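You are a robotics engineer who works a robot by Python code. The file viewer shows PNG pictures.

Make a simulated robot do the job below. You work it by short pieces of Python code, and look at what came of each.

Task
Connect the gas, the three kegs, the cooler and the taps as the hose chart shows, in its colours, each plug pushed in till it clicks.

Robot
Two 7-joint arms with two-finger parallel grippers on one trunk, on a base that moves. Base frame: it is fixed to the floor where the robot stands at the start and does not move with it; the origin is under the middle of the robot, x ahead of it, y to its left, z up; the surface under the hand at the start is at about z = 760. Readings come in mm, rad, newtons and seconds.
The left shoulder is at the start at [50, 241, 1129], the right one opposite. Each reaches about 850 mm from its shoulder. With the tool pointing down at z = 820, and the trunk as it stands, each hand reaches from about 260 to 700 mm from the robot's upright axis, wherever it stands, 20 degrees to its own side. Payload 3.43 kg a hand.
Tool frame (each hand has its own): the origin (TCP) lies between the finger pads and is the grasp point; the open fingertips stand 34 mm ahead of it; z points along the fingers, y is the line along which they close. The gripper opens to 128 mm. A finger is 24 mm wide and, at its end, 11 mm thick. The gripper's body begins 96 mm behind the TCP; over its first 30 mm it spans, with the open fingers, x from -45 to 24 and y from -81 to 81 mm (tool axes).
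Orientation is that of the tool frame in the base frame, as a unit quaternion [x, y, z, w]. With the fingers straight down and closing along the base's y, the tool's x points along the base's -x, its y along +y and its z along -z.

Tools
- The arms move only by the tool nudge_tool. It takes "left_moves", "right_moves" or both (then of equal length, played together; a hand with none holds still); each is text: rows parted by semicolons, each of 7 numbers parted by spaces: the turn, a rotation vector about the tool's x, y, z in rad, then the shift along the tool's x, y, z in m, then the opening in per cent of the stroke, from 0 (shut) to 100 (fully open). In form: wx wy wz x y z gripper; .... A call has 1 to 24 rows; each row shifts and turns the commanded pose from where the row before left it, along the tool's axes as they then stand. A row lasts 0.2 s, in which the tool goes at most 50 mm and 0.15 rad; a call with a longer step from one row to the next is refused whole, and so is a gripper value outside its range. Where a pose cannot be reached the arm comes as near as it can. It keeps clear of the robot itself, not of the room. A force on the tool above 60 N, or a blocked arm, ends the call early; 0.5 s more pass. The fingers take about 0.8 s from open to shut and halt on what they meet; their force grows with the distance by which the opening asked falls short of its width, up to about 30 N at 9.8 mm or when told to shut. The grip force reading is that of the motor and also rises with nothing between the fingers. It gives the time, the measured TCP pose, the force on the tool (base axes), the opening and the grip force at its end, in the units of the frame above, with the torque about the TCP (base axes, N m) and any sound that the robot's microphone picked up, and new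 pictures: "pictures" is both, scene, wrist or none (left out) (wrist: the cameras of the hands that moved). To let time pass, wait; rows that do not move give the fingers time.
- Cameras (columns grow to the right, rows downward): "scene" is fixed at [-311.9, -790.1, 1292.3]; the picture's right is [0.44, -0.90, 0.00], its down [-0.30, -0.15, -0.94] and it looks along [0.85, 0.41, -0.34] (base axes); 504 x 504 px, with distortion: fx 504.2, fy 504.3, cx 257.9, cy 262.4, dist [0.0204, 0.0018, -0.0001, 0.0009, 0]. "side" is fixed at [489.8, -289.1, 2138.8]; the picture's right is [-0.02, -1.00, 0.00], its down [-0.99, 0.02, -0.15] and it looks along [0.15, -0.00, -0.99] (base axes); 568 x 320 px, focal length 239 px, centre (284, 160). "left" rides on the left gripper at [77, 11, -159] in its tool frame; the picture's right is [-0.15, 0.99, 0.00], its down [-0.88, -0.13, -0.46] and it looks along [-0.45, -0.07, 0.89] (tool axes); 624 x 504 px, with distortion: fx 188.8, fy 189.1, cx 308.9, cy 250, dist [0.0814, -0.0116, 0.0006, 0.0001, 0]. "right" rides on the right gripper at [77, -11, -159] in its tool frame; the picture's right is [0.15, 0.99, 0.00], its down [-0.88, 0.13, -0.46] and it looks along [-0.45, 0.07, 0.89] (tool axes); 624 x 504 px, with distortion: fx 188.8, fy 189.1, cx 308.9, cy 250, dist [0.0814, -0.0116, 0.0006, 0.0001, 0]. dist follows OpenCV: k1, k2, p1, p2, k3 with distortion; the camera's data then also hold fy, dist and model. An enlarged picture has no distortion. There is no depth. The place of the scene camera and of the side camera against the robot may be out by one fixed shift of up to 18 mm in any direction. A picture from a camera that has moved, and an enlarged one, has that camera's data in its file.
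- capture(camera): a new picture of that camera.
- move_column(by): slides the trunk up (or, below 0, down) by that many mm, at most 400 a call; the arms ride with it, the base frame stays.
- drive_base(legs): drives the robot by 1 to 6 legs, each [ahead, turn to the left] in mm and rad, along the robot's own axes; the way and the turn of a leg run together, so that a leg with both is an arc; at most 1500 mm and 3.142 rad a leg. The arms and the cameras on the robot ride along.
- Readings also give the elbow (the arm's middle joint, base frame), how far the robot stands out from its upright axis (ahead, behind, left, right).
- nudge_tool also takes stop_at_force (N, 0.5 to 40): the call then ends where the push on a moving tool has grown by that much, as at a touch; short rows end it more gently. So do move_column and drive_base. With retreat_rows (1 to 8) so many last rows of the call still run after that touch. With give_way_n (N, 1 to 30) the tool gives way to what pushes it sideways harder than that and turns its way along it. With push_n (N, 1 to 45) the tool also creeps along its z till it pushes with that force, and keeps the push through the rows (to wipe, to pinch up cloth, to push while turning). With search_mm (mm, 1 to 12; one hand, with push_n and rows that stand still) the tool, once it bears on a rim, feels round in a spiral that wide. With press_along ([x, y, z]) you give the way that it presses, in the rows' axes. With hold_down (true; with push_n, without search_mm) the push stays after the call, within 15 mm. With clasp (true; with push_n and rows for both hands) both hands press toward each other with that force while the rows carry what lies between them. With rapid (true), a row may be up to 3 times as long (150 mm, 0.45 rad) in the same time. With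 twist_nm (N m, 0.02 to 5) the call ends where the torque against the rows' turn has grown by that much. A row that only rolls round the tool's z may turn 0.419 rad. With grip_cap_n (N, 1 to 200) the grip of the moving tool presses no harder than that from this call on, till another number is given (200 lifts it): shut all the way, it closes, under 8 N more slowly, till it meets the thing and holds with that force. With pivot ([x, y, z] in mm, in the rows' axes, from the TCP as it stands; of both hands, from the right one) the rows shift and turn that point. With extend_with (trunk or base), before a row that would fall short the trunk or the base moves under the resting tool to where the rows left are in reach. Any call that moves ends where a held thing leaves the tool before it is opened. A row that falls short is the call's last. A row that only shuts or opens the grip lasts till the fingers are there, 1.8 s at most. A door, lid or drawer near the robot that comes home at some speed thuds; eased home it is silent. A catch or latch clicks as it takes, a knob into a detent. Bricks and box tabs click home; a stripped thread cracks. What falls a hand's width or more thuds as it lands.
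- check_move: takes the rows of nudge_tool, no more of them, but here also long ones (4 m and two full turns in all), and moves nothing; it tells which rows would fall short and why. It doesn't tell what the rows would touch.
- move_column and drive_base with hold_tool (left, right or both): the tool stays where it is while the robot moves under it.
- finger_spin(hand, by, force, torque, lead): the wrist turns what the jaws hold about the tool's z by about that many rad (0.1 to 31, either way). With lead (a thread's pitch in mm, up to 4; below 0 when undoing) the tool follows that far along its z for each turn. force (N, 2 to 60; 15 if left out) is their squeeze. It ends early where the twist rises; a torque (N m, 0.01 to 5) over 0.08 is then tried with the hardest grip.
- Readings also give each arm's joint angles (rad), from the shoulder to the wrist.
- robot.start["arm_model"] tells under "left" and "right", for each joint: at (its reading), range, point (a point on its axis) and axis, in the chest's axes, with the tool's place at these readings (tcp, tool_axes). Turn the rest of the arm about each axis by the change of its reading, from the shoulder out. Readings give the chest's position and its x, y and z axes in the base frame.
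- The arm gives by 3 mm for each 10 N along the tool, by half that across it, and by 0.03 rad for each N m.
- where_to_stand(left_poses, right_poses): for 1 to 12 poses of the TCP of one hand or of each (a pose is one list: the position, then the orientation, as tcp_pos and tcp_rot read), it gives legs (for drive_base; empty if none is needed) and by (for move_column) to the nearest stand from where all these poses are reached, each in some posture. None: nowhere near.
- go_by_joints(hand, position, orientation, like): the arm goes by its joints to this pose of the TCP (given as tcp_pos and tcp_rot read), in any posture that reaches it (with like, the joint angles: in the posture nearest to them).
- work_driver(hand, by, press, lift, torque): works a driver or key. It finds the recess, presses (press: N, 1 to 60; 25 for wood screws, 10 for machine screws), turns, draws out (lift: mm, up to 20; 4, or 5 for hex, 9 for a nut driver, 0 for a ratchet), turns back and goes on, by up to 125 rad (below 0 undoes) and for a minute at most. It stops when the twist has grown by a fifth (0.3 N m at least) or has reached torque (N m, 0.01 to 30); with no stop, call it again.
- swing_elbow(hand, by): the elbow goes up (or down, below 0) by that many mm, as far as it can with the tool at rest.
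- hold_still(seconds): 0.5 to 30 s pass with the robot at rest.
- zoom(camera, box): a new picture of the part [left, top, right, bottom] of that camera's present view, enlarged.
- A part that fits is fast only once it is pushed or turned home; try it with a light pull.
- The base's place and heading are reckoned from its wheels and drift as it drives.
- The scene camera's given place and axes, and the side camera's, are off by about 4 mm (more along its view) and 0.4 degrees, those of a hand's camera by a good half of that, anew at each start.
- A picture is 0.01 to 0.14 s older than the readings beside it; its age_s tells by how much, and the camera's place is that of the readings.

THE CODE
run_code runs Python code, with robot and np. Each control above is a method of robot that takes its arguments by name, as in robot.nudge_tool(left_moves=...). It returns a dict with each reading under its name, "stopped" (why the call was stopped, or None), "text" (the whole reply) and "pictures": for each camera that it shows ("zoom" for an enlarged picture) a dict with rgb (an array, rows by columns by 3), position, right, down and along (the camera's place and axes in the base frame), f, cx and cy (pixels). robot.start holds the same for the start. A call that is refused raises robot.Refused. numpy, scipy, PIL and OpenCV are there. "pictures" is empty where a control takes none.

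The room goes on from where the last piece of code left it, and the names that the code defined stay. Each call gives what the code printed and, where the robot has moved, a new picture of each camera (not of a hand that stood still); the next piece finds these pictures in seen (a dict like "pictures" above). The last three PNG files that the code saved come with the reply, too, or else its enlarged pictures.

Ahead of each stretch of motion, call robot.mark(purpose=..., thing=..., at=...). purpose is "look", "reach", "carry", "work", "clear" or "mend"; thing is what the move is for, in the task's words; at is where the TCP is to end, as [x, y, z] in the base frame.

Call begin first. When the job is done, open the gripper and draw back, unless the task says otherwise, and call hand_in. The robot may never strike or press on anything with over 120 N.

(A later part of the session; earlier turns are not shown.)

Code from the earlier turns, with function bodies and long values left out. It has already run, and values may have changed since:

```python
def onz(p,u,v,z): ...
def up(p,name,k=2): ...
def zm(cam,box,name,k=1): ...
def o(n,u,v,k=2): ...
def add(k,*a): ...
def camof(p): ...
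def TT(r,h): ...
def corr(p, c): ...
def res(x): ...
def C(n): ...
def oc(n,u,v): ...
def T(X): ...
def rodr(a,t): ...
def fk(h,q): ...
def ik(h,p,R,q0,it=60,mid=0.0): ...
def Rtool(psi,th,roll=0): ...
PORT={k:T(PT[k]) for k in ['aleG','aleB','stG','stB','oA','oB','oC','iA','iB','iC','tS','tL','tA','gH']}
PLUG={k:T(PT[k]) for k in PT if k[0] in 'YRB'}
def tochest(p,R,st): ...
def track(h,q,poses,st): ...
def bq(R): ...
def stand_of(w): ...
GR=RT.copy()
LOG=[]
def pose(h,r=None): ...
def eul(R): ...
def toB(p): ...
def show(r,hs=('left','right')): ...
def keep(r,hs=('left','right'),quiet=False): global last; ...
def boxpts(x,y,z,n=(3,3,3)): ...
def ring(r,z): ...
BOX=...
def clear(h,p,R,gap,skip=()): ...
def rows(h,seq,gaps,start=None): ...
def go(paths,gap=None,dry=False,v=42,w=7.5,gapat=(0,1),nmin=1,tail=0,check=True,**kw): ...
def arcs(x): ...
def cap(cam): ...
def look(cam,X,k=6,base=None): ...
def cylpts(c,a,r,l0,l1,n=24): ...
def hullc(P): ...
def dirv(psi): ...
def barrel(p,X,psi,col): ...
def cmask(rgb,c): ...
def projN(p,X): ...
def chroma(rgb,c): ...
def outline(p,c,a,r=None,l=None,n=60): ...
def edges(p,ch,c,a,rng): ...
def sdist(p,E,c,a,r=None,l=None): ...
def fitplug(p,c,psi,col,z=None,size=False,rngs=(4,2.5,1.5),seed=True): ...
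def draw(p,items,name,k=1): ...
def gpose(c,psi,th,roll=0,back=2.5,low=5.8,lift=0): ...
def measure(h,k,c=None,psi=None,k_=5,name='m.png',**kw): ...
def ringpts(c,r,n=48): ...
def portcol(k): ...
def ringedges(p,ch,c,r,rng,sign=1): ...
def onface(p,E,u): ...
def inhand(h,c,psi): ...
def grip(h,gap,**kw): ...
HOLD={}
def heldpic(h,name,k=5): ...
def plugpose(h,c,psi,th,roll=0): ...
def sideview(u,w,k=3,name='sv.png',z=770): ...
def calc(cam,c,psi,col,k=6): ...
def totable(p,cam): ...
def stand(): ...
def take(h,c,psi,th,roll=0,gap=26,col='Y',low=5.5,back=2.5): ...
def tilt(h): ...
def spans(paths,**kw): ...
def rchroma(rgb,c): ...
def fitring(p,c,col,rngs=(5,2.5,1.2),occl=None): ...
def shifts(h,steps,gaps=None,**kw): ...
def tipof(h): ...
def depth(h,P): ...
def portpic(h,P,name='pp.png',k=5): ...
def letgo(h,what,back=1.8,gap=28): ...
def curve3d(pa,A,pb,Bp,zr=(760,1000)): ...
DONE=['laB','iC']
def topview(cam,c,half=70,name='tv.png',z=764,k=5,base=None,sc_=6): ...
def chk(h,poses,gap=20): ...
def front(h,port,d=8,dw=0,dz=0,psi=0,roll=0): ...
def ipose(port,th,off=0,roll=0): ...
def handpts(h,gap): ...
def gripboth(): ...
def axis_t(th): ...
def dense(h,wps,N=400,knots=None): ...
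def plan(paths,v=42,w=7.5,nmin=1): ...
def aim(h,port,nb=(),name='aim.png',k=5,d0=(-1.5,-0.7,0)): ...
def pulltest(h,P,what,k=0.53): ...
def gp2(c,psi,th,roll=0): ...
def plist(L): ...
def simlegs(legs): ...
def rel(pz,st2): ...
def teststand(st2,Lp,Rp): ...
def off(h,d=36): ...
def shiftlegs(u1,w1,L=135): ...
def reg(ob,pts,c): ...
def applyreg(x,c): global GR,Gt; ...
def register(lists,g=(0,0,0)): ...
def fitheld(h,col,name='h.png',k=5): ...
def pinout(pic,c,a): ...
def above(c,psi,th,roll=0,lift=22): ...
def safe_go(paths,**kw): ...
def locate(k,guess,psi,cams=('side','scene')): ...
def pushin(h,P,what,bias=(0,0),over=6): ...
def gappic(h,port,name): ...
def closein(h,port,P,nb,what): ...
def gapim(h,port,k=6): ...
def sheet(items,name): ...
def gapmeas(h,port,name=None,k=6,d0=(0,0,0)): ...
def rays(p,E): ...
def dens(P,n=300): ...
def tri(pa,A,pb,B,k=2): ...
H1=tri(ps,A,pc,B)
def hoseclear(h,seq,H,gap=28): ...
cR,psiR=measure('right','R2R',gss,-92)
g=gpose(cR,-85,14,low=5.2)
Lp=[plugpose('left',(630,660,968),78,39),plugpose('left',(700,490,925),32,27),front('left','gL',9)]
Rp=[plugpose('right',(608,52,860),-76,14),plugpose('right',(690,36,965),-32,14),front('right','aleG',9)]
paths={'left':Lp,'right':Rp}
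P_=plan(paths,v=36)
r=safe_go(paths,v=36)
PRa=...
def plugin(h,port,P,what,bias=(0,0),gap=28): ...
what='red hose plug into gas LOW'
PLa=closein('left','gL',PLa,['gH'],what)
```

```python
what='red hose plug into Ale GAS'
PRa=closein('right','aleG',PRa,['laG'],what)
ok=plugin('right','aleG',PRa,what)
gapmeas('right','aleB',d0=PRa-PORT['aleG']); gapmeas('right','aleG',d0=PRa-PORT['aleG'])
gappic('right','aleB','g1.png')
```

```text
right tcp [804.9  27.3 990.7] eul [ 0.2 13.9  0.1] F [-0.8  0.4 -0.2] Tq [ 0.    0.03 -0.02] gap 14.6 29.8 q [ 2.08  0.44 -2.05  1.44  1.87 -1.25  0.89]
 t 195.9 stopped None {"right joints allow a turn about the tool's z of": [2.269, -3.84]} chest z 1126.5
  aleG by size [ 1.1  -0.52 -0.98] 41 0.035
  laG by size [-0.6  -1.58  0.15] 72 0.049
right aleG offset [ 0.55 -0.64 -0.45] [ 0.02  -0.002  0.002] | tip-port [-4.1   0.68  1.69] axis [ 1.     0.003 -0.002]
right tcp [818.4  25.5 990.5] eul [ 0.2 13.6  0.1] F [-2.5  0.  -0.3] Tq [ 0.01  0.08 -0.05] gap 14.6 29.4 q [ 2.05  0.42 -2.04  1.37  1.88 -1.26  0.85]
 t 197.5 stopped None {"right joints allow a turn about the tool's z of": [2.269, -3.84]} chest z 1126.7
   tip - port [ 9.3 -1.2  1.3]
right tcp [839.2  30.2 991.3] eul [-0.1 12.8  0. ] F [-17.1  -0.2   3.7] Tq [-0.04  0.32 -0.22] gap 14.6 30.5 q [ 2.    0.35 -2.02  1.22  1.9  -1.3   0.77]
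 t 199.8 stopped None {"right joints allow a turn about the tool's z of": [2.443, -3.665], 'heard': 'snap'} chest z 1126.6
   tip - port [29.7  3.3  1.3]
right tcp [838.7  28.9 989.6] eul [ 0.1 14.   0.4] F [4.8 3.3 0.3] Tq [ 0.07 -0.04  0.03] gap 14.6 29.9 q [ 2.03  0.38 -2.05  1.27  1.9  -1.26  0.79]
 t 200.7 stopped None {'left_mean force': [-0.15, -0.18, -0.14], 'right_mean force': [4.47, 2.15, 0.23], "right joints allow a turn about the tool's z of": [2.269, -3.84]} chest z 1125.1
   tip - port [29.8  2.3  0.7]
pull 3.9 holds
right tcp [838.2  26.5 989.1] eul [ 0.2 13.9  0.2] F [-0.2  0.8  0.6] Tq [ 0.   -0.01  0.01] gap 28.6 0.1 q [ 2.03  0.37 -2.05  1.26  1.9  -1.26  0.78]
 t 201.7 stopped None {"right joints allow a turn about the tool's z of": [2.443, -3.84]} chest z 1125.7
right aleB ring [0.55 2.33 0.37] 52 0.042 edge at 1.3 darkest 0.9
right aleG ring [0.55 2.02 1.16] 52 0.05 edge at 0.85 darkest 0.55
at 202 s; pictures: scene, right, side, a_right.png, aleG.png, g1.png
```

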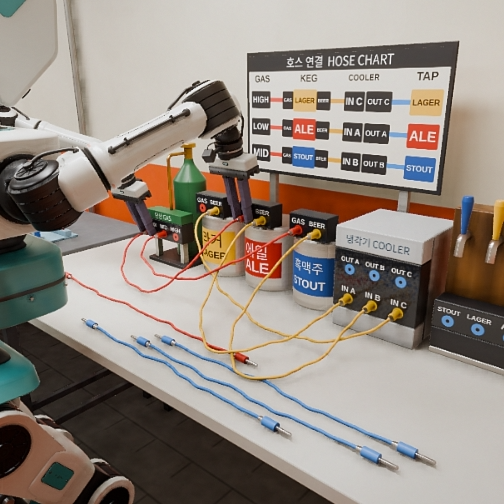

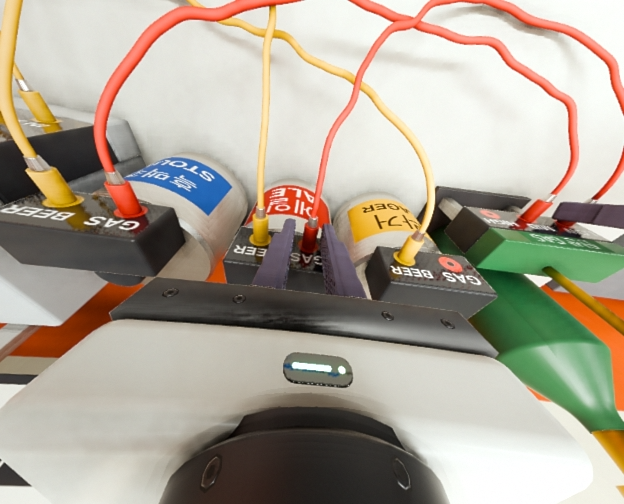

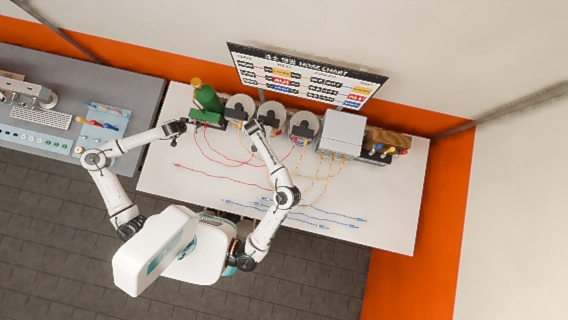

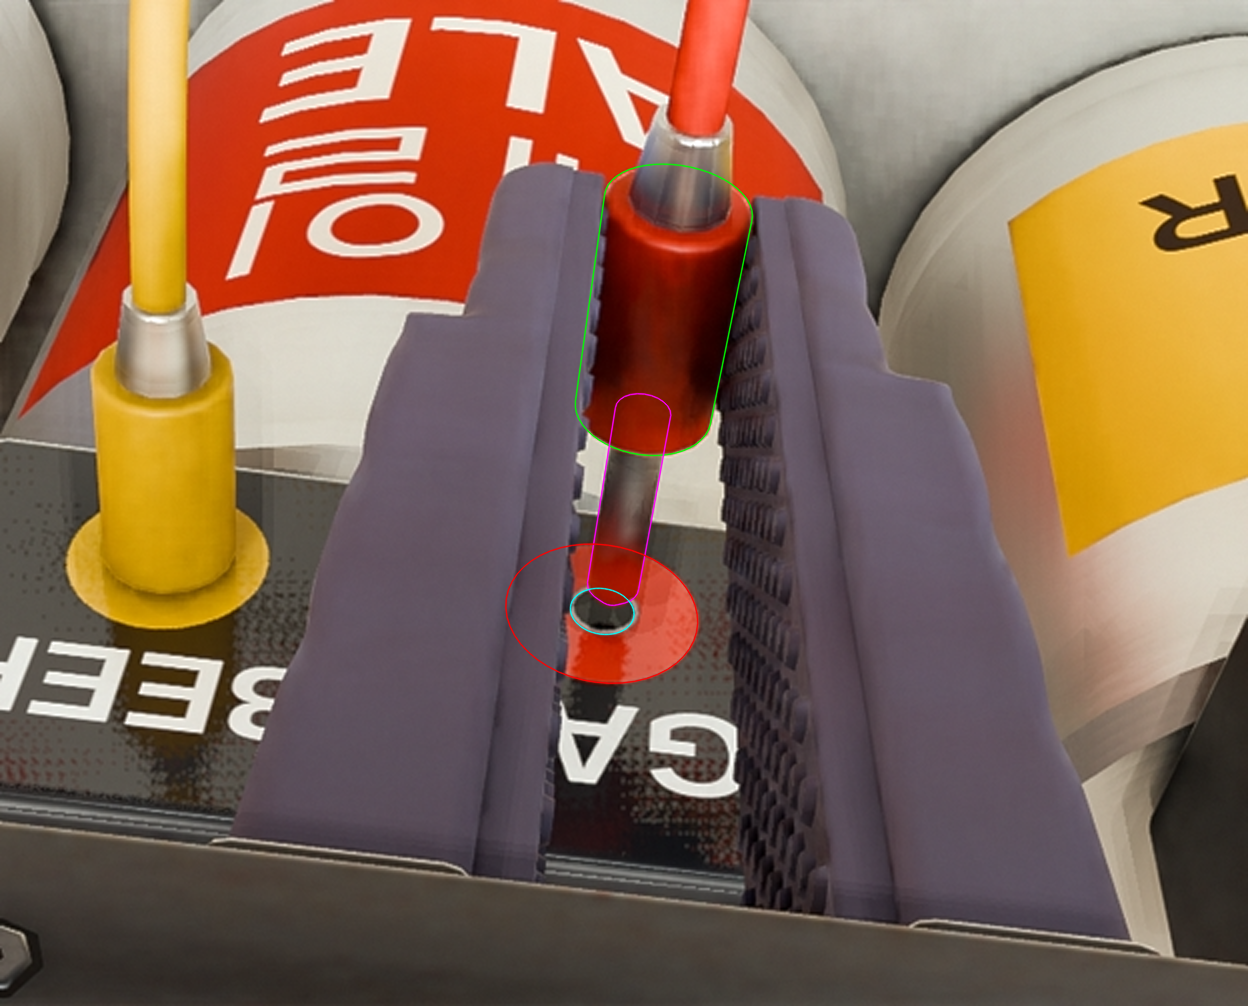

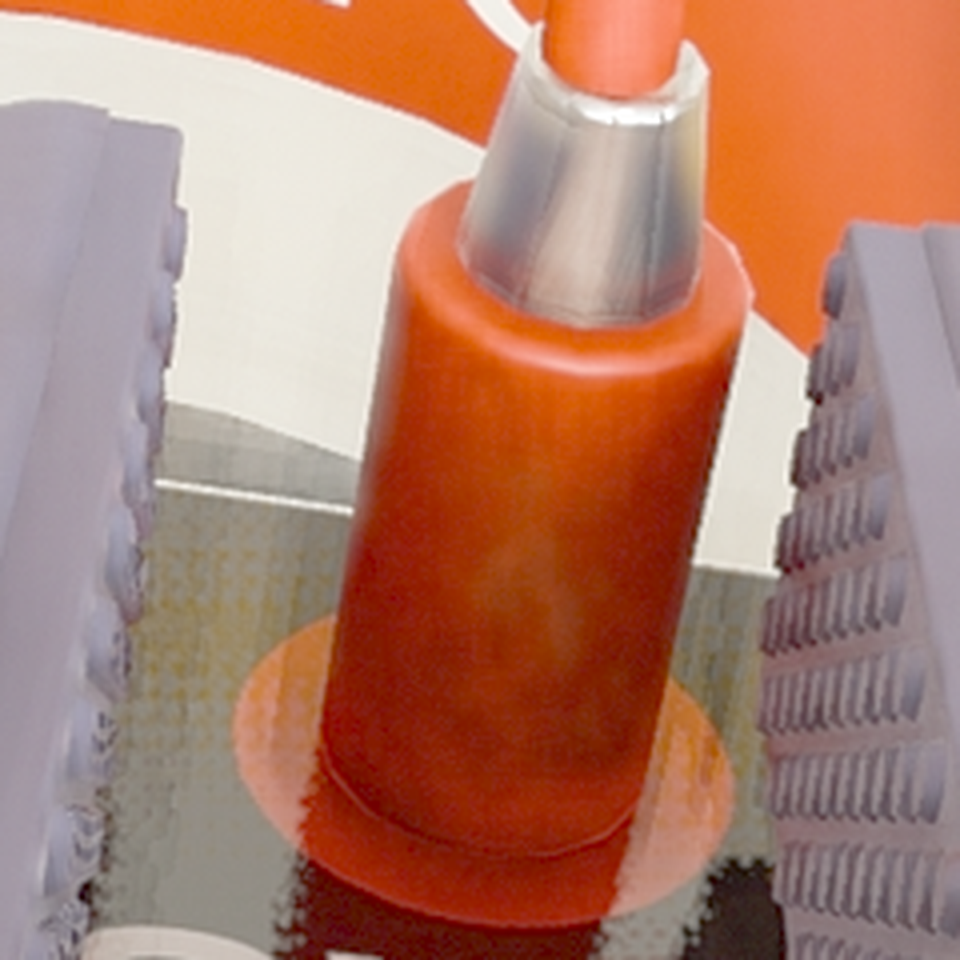

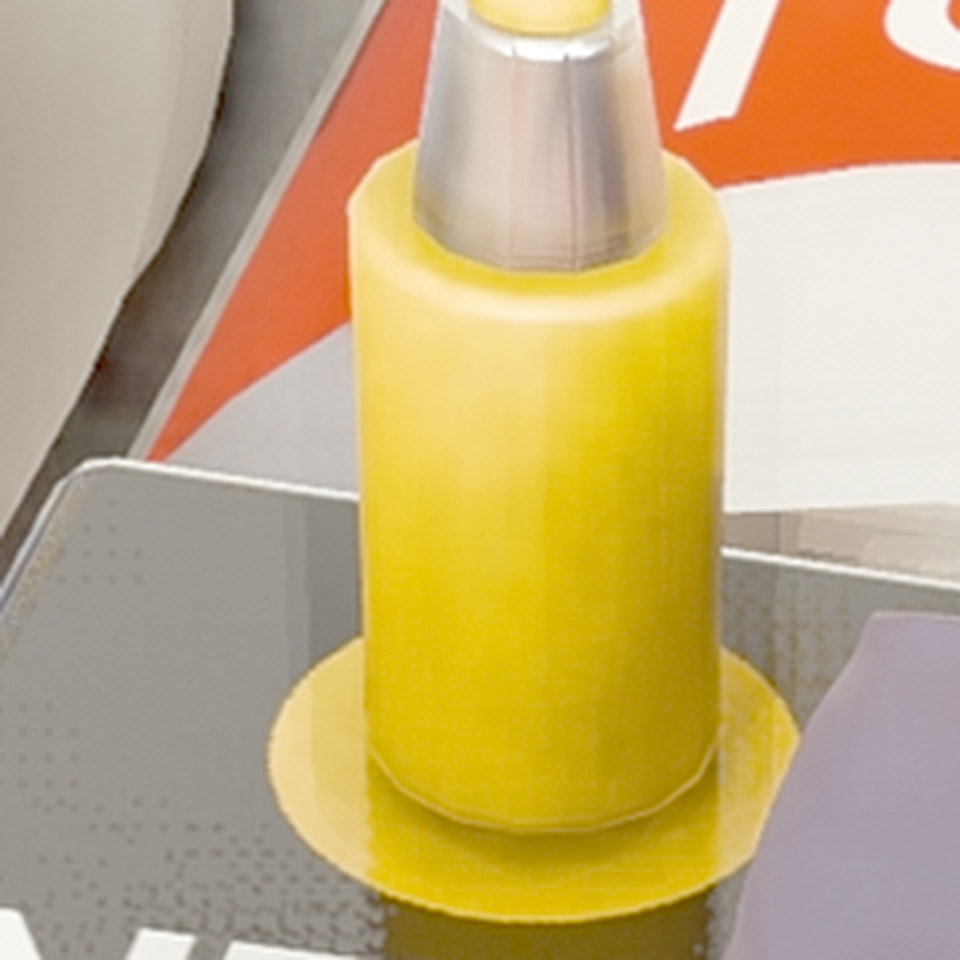

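```python
print(locate('R3L',PLUG['R3L'],89))
c=PLUG['R3L']; A_=above(c,89,22,lift=24)
Lp=[off('left'),(np.array([690,450,895.]),Rtool(45,22,0)),A_]
p,R=pose('right'); pB=p+[-1.0,-54.0,0]+[0,1.0,0]
Rp=[(p-24*R[:,2],R),(pB-24*R[:,2],R),(pB,R)]
paths={'left':Lp,'right':Rp}
P_=plan(paths)
print(np.array([q[0] for q in P_['right']]).round())
r=go(paths,dry=True,gap={'left':26})
up(look('side',np.array([650,350,770.]),4),'s1.png',2)
```

```text
R3L side [581.8 480.5  87.2] 60 0.31
  R3L scene [582.  478.2  84.1] 47 0.42
(array([581.83 , 480.477, 767.5  ]), np.float64(87.18492510609144))
[[ 835.   26. 1000.]
 [ 832.   24. 1012.]
 [ 832.   12. 1012.]
 [ 832.    2. 1012.]
 [ 832.   -8. 1012.]
 [ 831.  -17. 1012.]
 [ 831.  -23. 1012.]
 [ 831.  -27. 1012.]
 [ 832.  -27. 1012.]
 [ 832.  -27. 1009.]
 [ 833.  -27. 1006.]
 [ 834.  -27. 1002.]
 [ 835.  -27.  996.]
 [ 837.  -27.  992.]
 [ 837.  -27.  989.]]
left 15 rows; least clearance 8.7 ('finger', 'manifold', 0) lowest fingertip 785.5
right 15 rows; least clearance 5.0 ('finger', 'aleBlk', 14) lowest fingertip 953.2
check: every row is in reach
at 202 s; pictures: scene, side, s1.png
```

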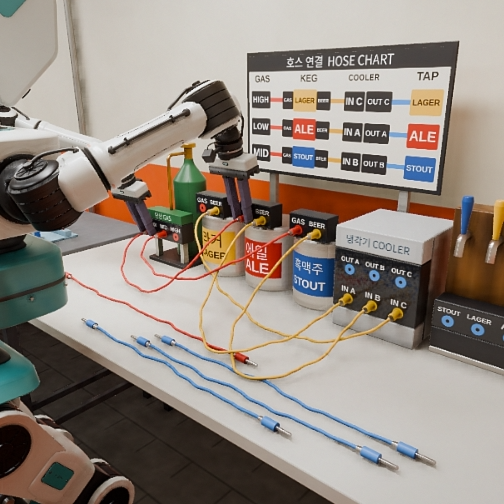

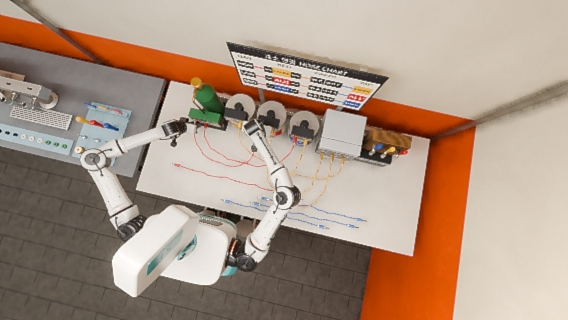

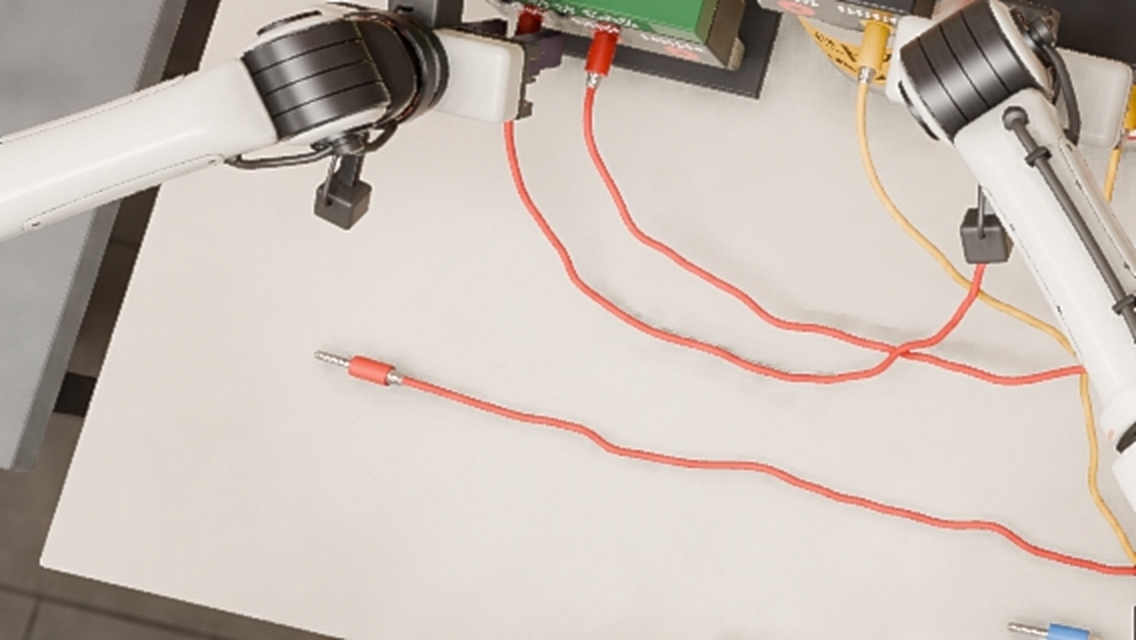

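```python
pB=p+[-1.0,0,0.3]; pB[1]=-24.6
Rp=[(p-25*R[:,2]+[0,1.5,0],R),(pB-25*R[:,2],R),(pB,R)]
A_=above(c,88,22,lift=24); Lp[-1]=A_
paths={'left':Lp,'right':Rp}
robot.mark(purpose='reach',thing='third red hose, left plug; Ale BEER plug to press fully home',at=toB(gpose(c,88,22)[0]))
r=safe_go(paths,gap={'left':26})
cL,psiL=measure('left','R3L',psi=88)
gappic('right','aleB','g1.png')
```

```text
left 15 rows; least clearance 8.6 ('finger', 'manifold', 0) lowest fingertip 785.5
right 15 rows; least clearance 5.0 ('finger', 'aleBlk', 14) lowest fingertip 953.5
check: every row is in reach
left 15 rows; least clearance 8.6 ('finger', 'manifold', 0) lowest fingertip 785.5
right 15 rows; least clearance 5.0 ('finger', 'aleBlk', 14) lowest fingertip 953.5
left tcp [582.7 466.8 821.1] eul [87.6 21.9 -0.3] F [-0.7 -0.2  0.7] Tq [-0.01  0.01  0.  ] gap 26.3 0.0 q [ 1.85  0.85 -2.22  2.22 -1.79  1.49 -0.24]
right tcp [837.2 -22.6 991.4] eul [ 0.2 13.8  0.1] F [ 0.4 -0.   0.2] Tq [ 0.01 -0.01 -0.04] gap 28.6 0.1 q [ 2.04  0.49 -2.04  1.3   1.87 -1.28  0.71]
 t 205.2 stopped None {"left joints allow a turn about the tool's z of": [2.793, -3.316], "right joints allow a turn about the tool's z of": [2.443, -3.665]} chest z 1124.7
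R3L left [583.2 480.7 767.5] psi 86.2 vs [1.3 0.2 0. ] 52 0.51
at 205 s; pictures: scene, right, left, side, m.png, g1.png
```

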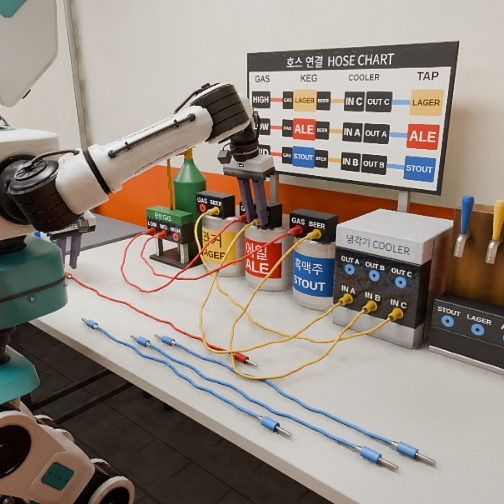

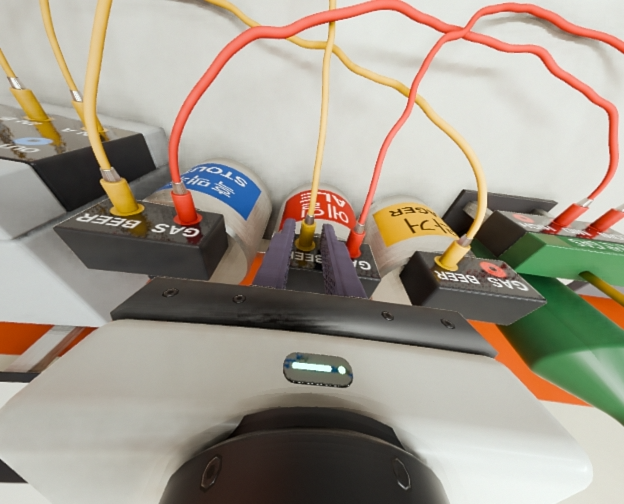

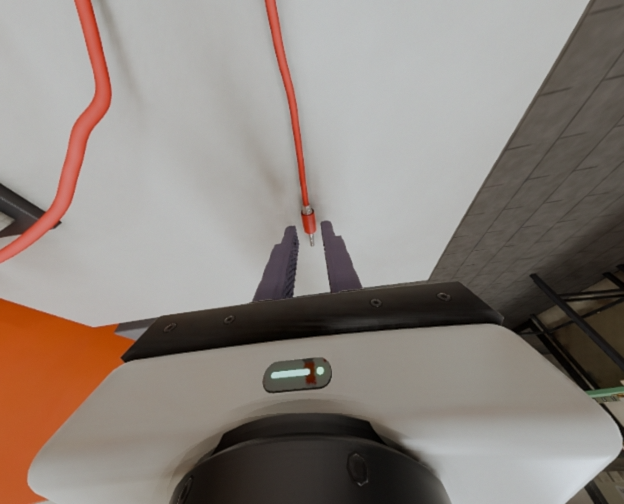

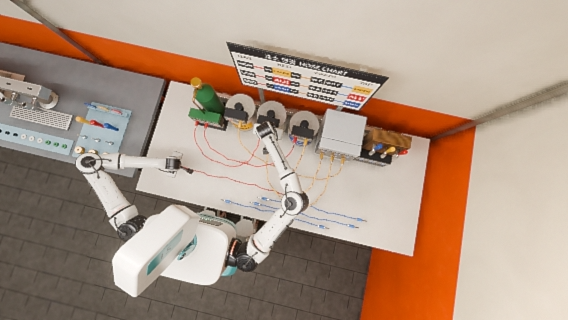

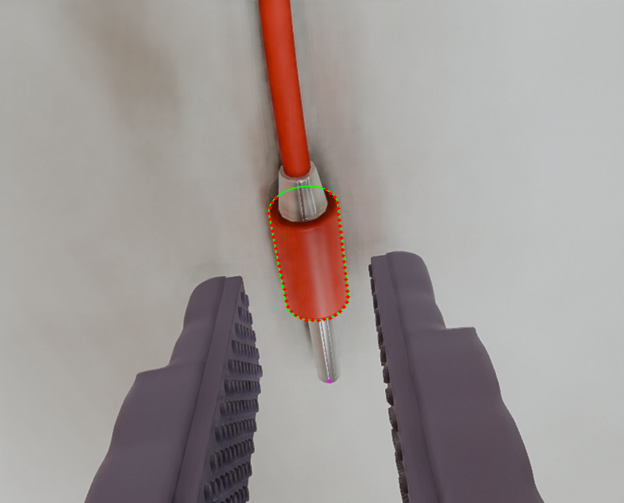

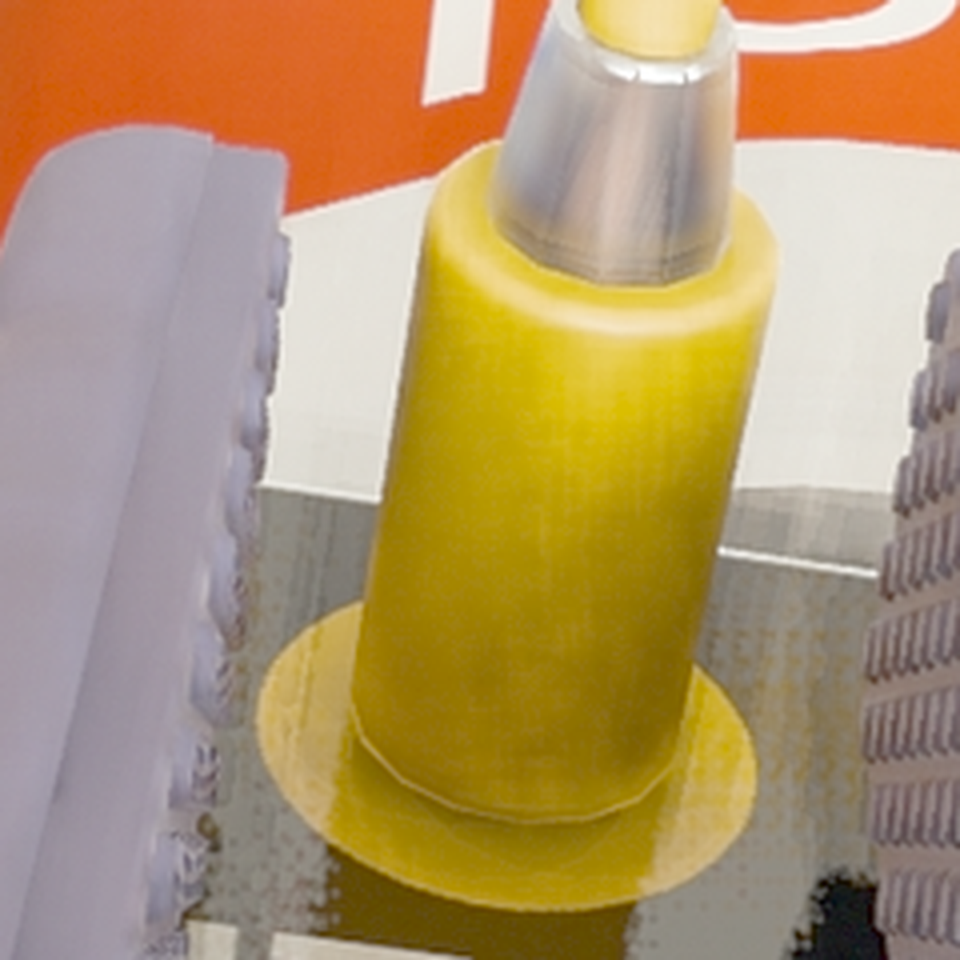

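```python
def repress(h,port,what,push=10):
    robot.mark(purpose='work',thing=what,at=toB(pose(h)[0]+[1,0,0]))
    grip(h,0); r=shifts(h,[[push/3,0,0]]*3+[[0,0,0]],stop_at_force=20); print('heard',r.get('heard'))
    F=-(GR.T@np.array(r[h+'_ft_force']))[0]
    robot.mark(purpose='clear',thing=what,at=toB(pose(h)[0]))
    b=0.47*max(F-1.5,0); r=shifts(h,[[-b*0.6,0,0],[-b*0.4,0,0],[0,0,0]],[0,0,28]); gappic(h,port,'g1.png'); return r
r=repress('right','aleB','yellow hose plug in Ale BEER, pressed fully home')
gapmeas('right','aleB',d0=PRa-PORT['aleG'])
```

```text
right tcp [835.7 -23.7 990.8] eul [ 0.  13.8 -0. ] F [-0.5 -1.9  0.3] Tq [-0.05  0.01 -0.09] gap 14.8 30.4 q [ 2.04  0.49 -2.05  1.3   1.87 -1.28  0.72]
 t 205.9 stopped None {'left_mean force': [-0.09, -0.11, -0.13], 'right_mean force': [-0.19, -0.93, 0.49], "right joints allow a turn about the tool's z of": [2.443, -3.665]} chest z 1124.7
right tcp [839.7 -24.3 992.5] eul [-0.2 12.9 -0.2] F [-17.8  -3.    2.8] Tq [-0.1   0.33 -0.18] gap 14.8 29.5 q [ 2.02  0.47 -2.04  1.25  1.88 -1.3   0.69]
 t 206.9 stopped None {"right joints allow a turn about the tool's z of": [2.443, -3.665]} chest z 1124.8
heard None
right tcp [839.6 -24.9 990.2] eul [ 0.3 13.7  0.2] F [-0.2 -0.7 -0.6] Tq [ 0.01  0.   -0.01] gap 27.6 0.0 q [ 2.04  0.48 -2.06  1.29  1.89 -1.27  0.7 ]
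 t 208.1 stopped None {"right joints allow a turn about the tool's z of": [2.443, -3.665]} chest z 1124.9
right aleB ring [ 0.55  0.76 -0.08] 52 0.047 edge at 0.75 darkest 0.5
at 208 s; pictures: scene, side, g1.png
```

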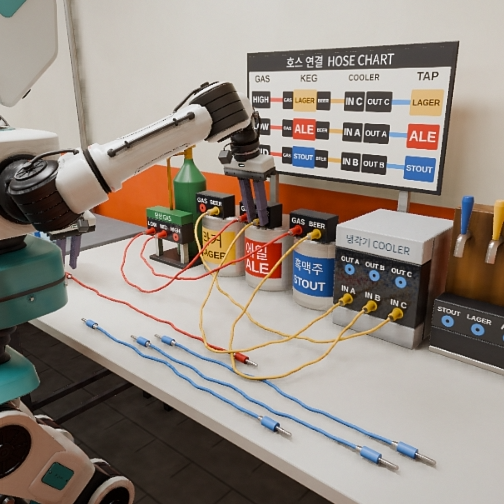

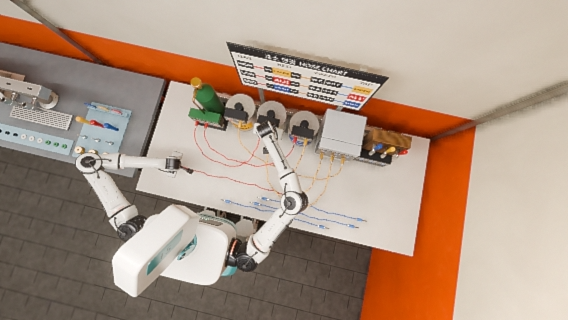

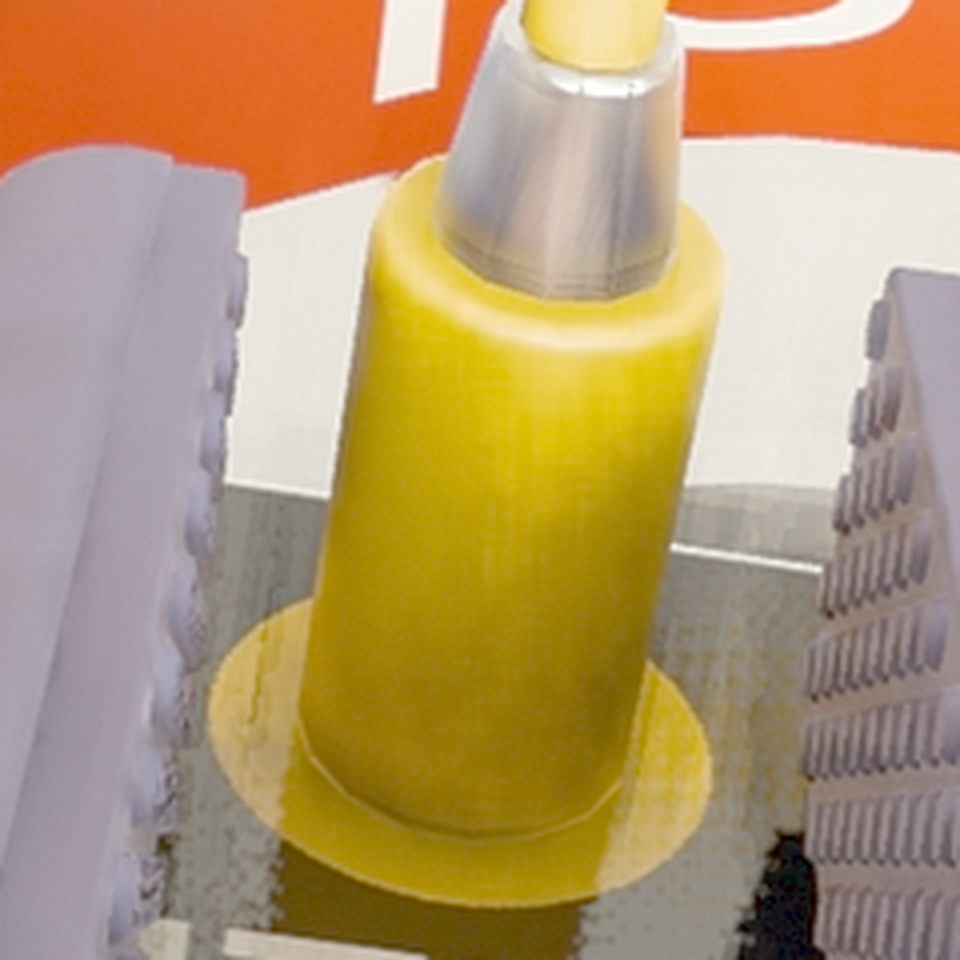

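```python
robot.mark(purpose='reach',thing='third red hose, left plug',at=toB(gpose(cL,psiL,22)[0]))
pic=take('left',cL,psiL,22,gap=26,col='R')
if pic is not None:
    Lp=[plugpose('left',(582,510,800),88,23),plugpose('left',(576,595,875),90,32),plugpose('left',(572,700,965),90,44)]
    Rp=[off('right'),(np.array([670,10,1010.]),Rtool(-42,14,0)),(np.array([560,62,885.]),Rtool(-74,14,0))]
    paths={'left':Lp,'right':Rp}
    r=go(paths,dry=True,v=36,gap={'right':32})
```

```text
left 5 rows; least clearance 117.9 ('body', 'table', 3) lowest fingertip 761.8
left tcp [580.9 466.9 800.4] eul [86.5 22.1 -0.2] F [-0.1  0.2 -0.6] Tq [0.02 0.   0.  ] gap 26.3 0.1 q [ 1.76  0.85 -2.19  2.2  -1.87  1.49 -0.24]
 t 209.2 stopped None {"left joints allow a turn about the tool's z of": [2.793, -3.316]} chest z 1122.8
miss [-1.3  0.9  2.6]
left tcp [580.6 467.  800.2] eul [86.5 22.1 -0.2] F [ 0.2 -0.1  0.7] Tq [-0.02 -0.01  0.03] gap 14.3 29.9 q [ 1.76  0.85 -2.19  2.2  -1.87  1.49 -0.24]
 t 210.2 stopped None {'left_mean force': [-0.05, -0.02, -0.2], 'right_mean force': [0.16, -0.09, -0.1], "left joints allow a turn about the tool's z of": [2.793, -3.316]} chest z 1122.8
left in hand [-0.79  0.   33.03] shift [-1.64] 8 finger to face 3.2
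left 14 rows; least clearance 130.4 ('body', 'table', 0) lowest fingertip 774.9
right 14 rows; least clearance 6.4 ('finger', 'aleBlk', 0) lowest fingertip 849.1
check: every row is in reach
at 210 s; pictures: scene, left, side, h.png
```

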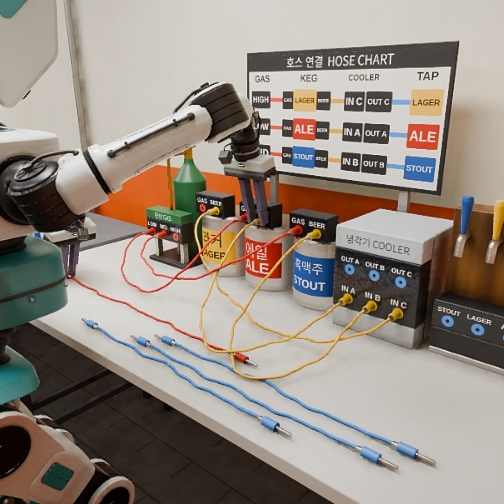

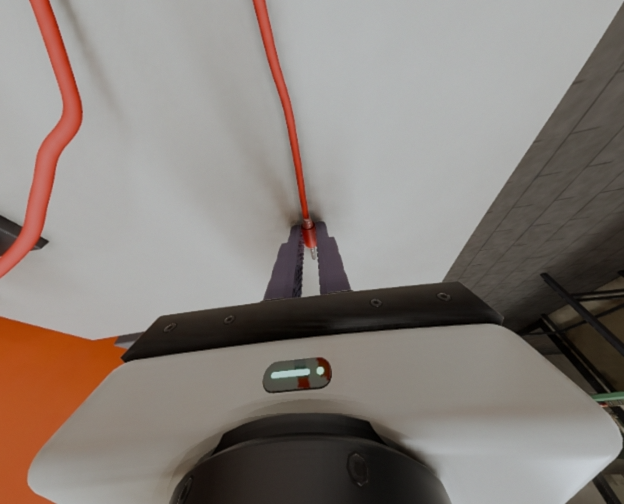

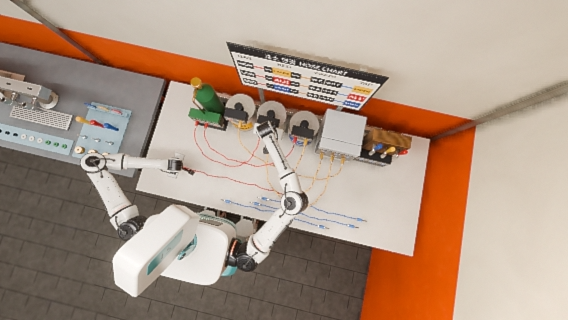

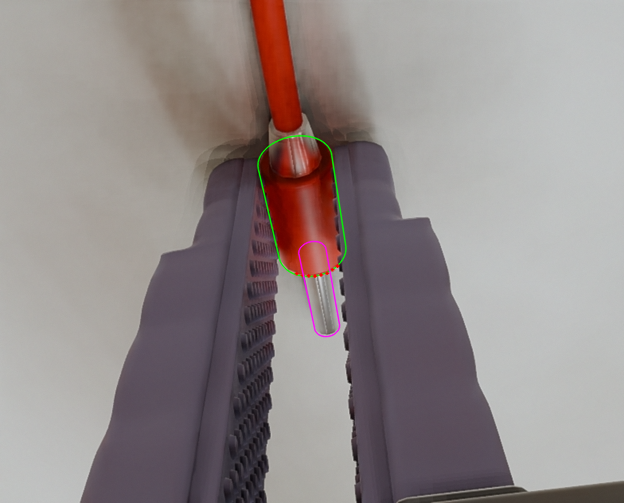

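```python
robot.mark(purpose='carry',thing='third red hose, drawn out from under the yellow loops',at=toB(Lp[-1][0]))
r=go(paths,check=False,v=36,gap={'right':32})
up(look('scene',np.array([580,0,790.]),3),'s2.png',2); up(look('right',np.array([565,50,767.]),2.5),'s3.png',2)
```

```text
left 14 rows; least clearance 130.4 ('body', 'table', 0) lowest fingertip 774.9
right 14 rows; least clearance 6.4 ('finger', 'aleBlk', 0) lowest fingertip 849.1
left tcp [572.6 679.  985.4] eul [89.6 43.7 -0.1] F [ 1.1  0.5 -0.3] Tq [ 0.02 -0.05 -0.04] gap 14.3 30.0 q [ 2.43  1.37 -2.39  2.22 -2.    2.02 -0.9 ]
right tcp [560.7  61.  884.9] eul [-74.   14.3  -0.2] F [-1.1 -0.5 -0.5] Tq [-0.03  0.02 -0.03] gap 32.2 0.1 q [ 2.24  0.19 -2.24  2.16  1.9  -1.08  2.92]
 t 213.6 stopped None {"left joints allow a turn about the tool's z of": [2.094, -3.84], "right joints allow a turn about the tool's z of": [0.524, -5.934]} chest z 1126.1
at 214 s; pictures: scene, right, left, side, s2.png, s3.png
```

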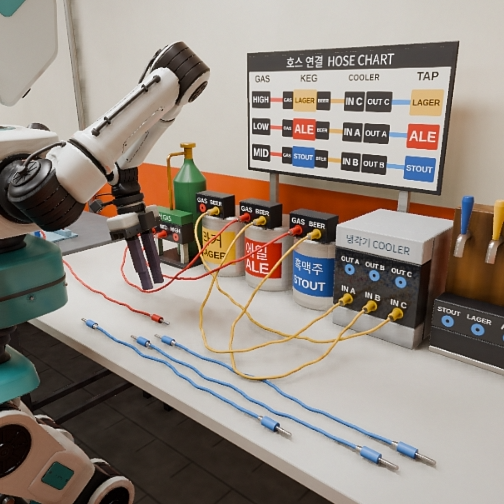

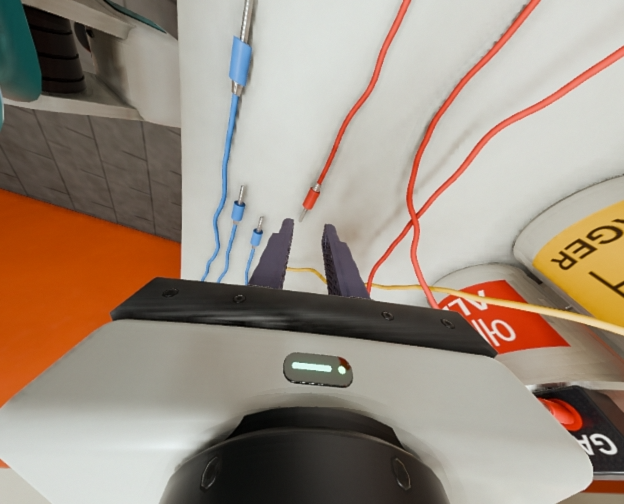

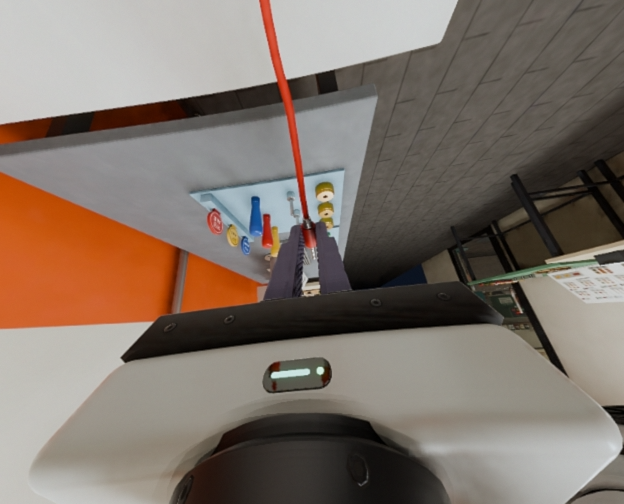

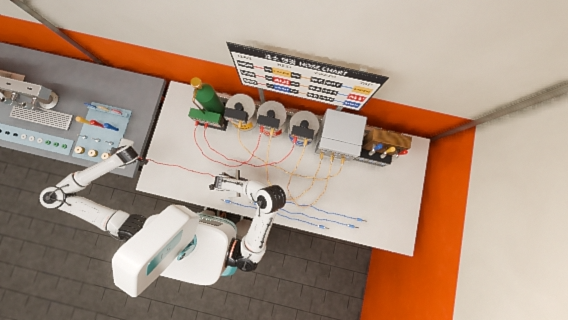

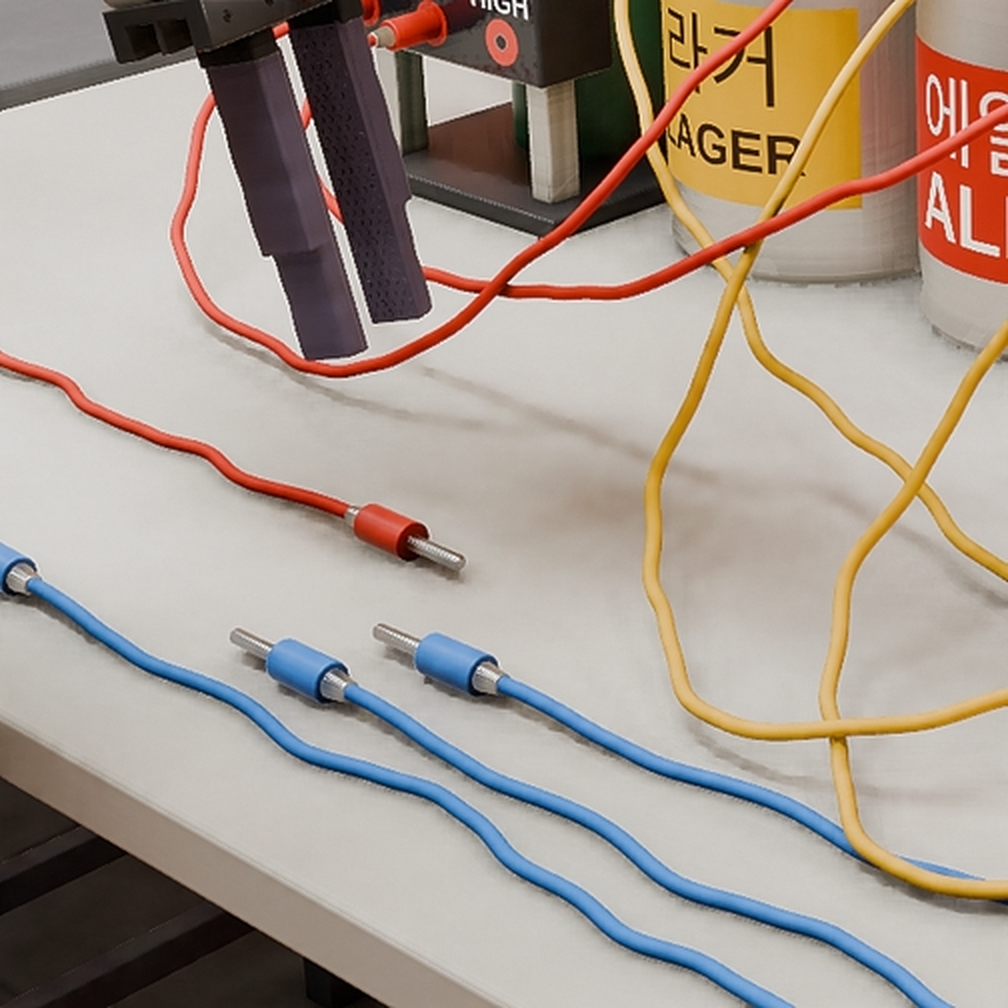

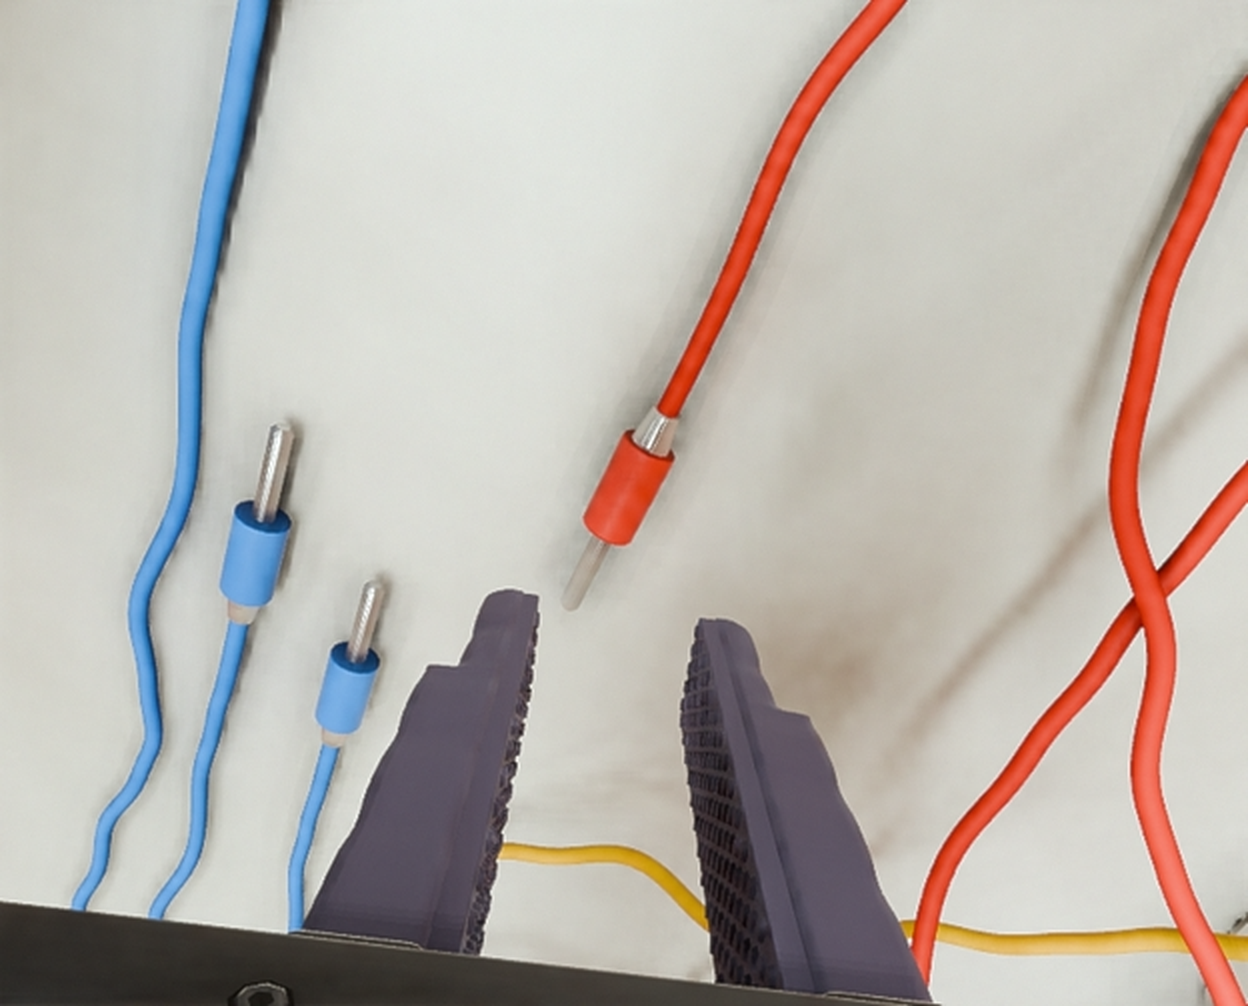

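```python
b=cap('right'); gss=onz(b,311,199,767.5); print(gss)
cR,psiR=measure('right','R3R',gss,-92)
pp=look('scene',cR,6); print(fitplug(pp,cR,psiR,'R')[0])
for ps_,th in ((-90,14),(-85,14),(-80,14),(-76,14)):
    g=gpose(cR,ps_,th,low=5.2); print(ps_,th,chk('right',[g])[:200])
for roll in (15,20,25):
    print(roll,chk('right',[(np.array([700,120,1000.]),Rtool(-30,14,10)),front('right','laG',9,roll=roll),front('right','laG',-38,roll=roll)])[:200])
for roll in (-5,-10,-15):
    a=front('left','gH',-30,roll=roll); b_=front('right','laG',-30,roll=22)
    WL=np.vstack([v@a[1].T+a[0] for v in handpts('left',28).values()]); WR=np.vstack([v@b_[1].T+b_[0] for v in handpts('right',28).values()])
    print(roll,chk('left',[front('left','gH',9,roll=roll),front('left','gH',-38,roll=roll)])[:200],'hand-hand',np.linalg.norm(WL[:,None]-WR[None],axis=2).min().round(),clear('left',*a,28)[:3])
print(clear('right',*b_,28)[:4])
```

```text
[565.016  50.056 767.5  ]
R3R right [564.9  50.9 767.5] psi -90.6 vs [-0.1  0.8  0. ] 53 0.14
[565.905  51.317 -90.895]
-90 14 right hand would fall short: row 1 (row 1: joint 3, 7 at its end (1 is at the shoulder); short by 12.0 mm and 0.035 rad; another posture of the arm reaches the last pose; with extend_with the robot lo
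-85 14 right hand would fall short: row 1 (row 1: joint 3, 7 at its end (1 is at the shoulder); short by 6.0 mm and 0.017 rad; another posture of the arm reaches the last pose; with extend_with the robot loo
-80 14 every row is in reach
-76 14 every row is in reach
15 every row is in reach
20 every row is in reach
25 every row is in reach
-5 every row is in reach hand-hand 38.0 [(np.float64(-0.5525792196681323), 'finger', 'manifold'), (np.float64(34.36191460658011), 'body', 'pipe'), (np.float64(42.20609969218875), 'finger', 'pipe')]
-10 every row is in reach hand-hand 47.0 [(np.float64(-0.5525792196681323), 'finger', 'manifold'), (np.float64(32.54921072369643), 'body', 'pipe'), (np.float64(42.63154589900928), 'finger', 'pipe')]
-15 every row is in reach hand-hand 57.0 [(np.float64(-0.5525792196681323), 'finger', 'manifold'), (np.float64(32.54921072369643), 'body', 'pipe'), (np.float64(44.12861824669038), 'finger', 'pipe')]
[(np.float64(3.7714339913729873), 'finger', 'laBlk'), (np.float64(12.995214531185335), 'finger', 'lager'), (np.float64(47.62848368842926), 'finger', 'manifold'), (np.float64(68.30302751167069), 'body', 'laBlk')]
at 214 s; pictures: scene, side, m.png
```

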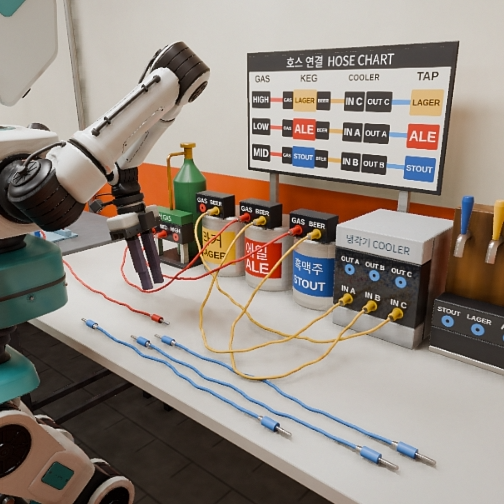

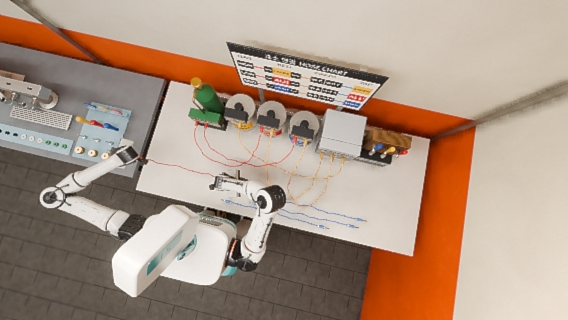

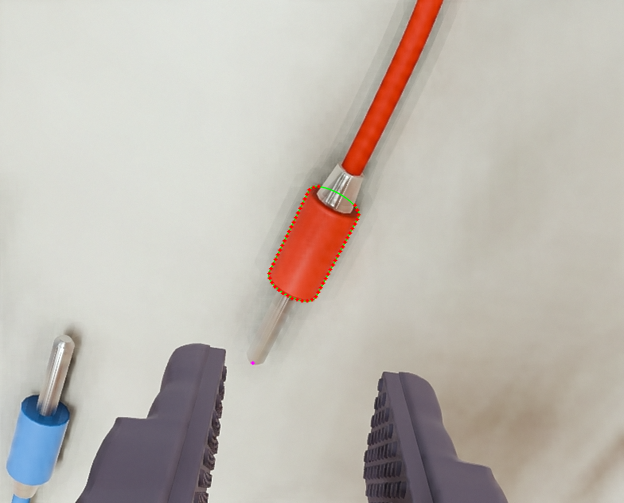

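```python
g=gpose(cR,-77,14,low=5.2)
robot.mark(purpose='reach',thing='third red hose, right plug',at=toB(g[0]))
_=take('right',cR+[0.3,0,0],-77,14,gap=32,col='R',low=5.2)
print(HOLD['right'],tilt('right'),BOX['manifold'])
```

```text
right 10 rows; least clearance 125.4 ('body', 'table', 8) lowest fingertip 762.2
right tcp [563.3  63.1 798.1] eul [-76.9  14.1   0.2] F [-0.1 -0.8 -0.4] Tq [ 0.01 -0.03  0.  ] gap 32.2 0.0 q [ 2.23 -0.16 -2.55  2.09  1.93 -0.65  3.  ]
 t 215.9 stopped None {"right joints allow a turn about the tool's z of": [0.0, -6.109]} chest z 1124.2
miss [0.4 2.4 0.1]
right tcp [563.6  62.7 798.2] eul [-76.9  14.1   0.2] F [-0.1  0.5  0.3] Tq [-0.02 -0.01  0.03] gap 14.3 30.0 q [ 2.23 -0.16 -2.55  2.09  1.93 -0.65  3.  ]
 t 216.7 stopped None {'left_mean force': [0.02, -0.15, -0.44], 'right_mean force': [0.27, -0.11, 0.14], "right joints allow a turn about the tool's z of": [0.0, -6.109]} chest z 1124.1
right in hand [-4.96  0.   32.74] shift [2.61] 7 finger to face 6.9
(array([-4.956,  0.   , 32.744]), array([-0.97 ,  0.   ,  0.242])) 14.0 ([837, 262, 838], [885, 436, 937])
at 217 s; pictures: scene, right, side, h.png
```

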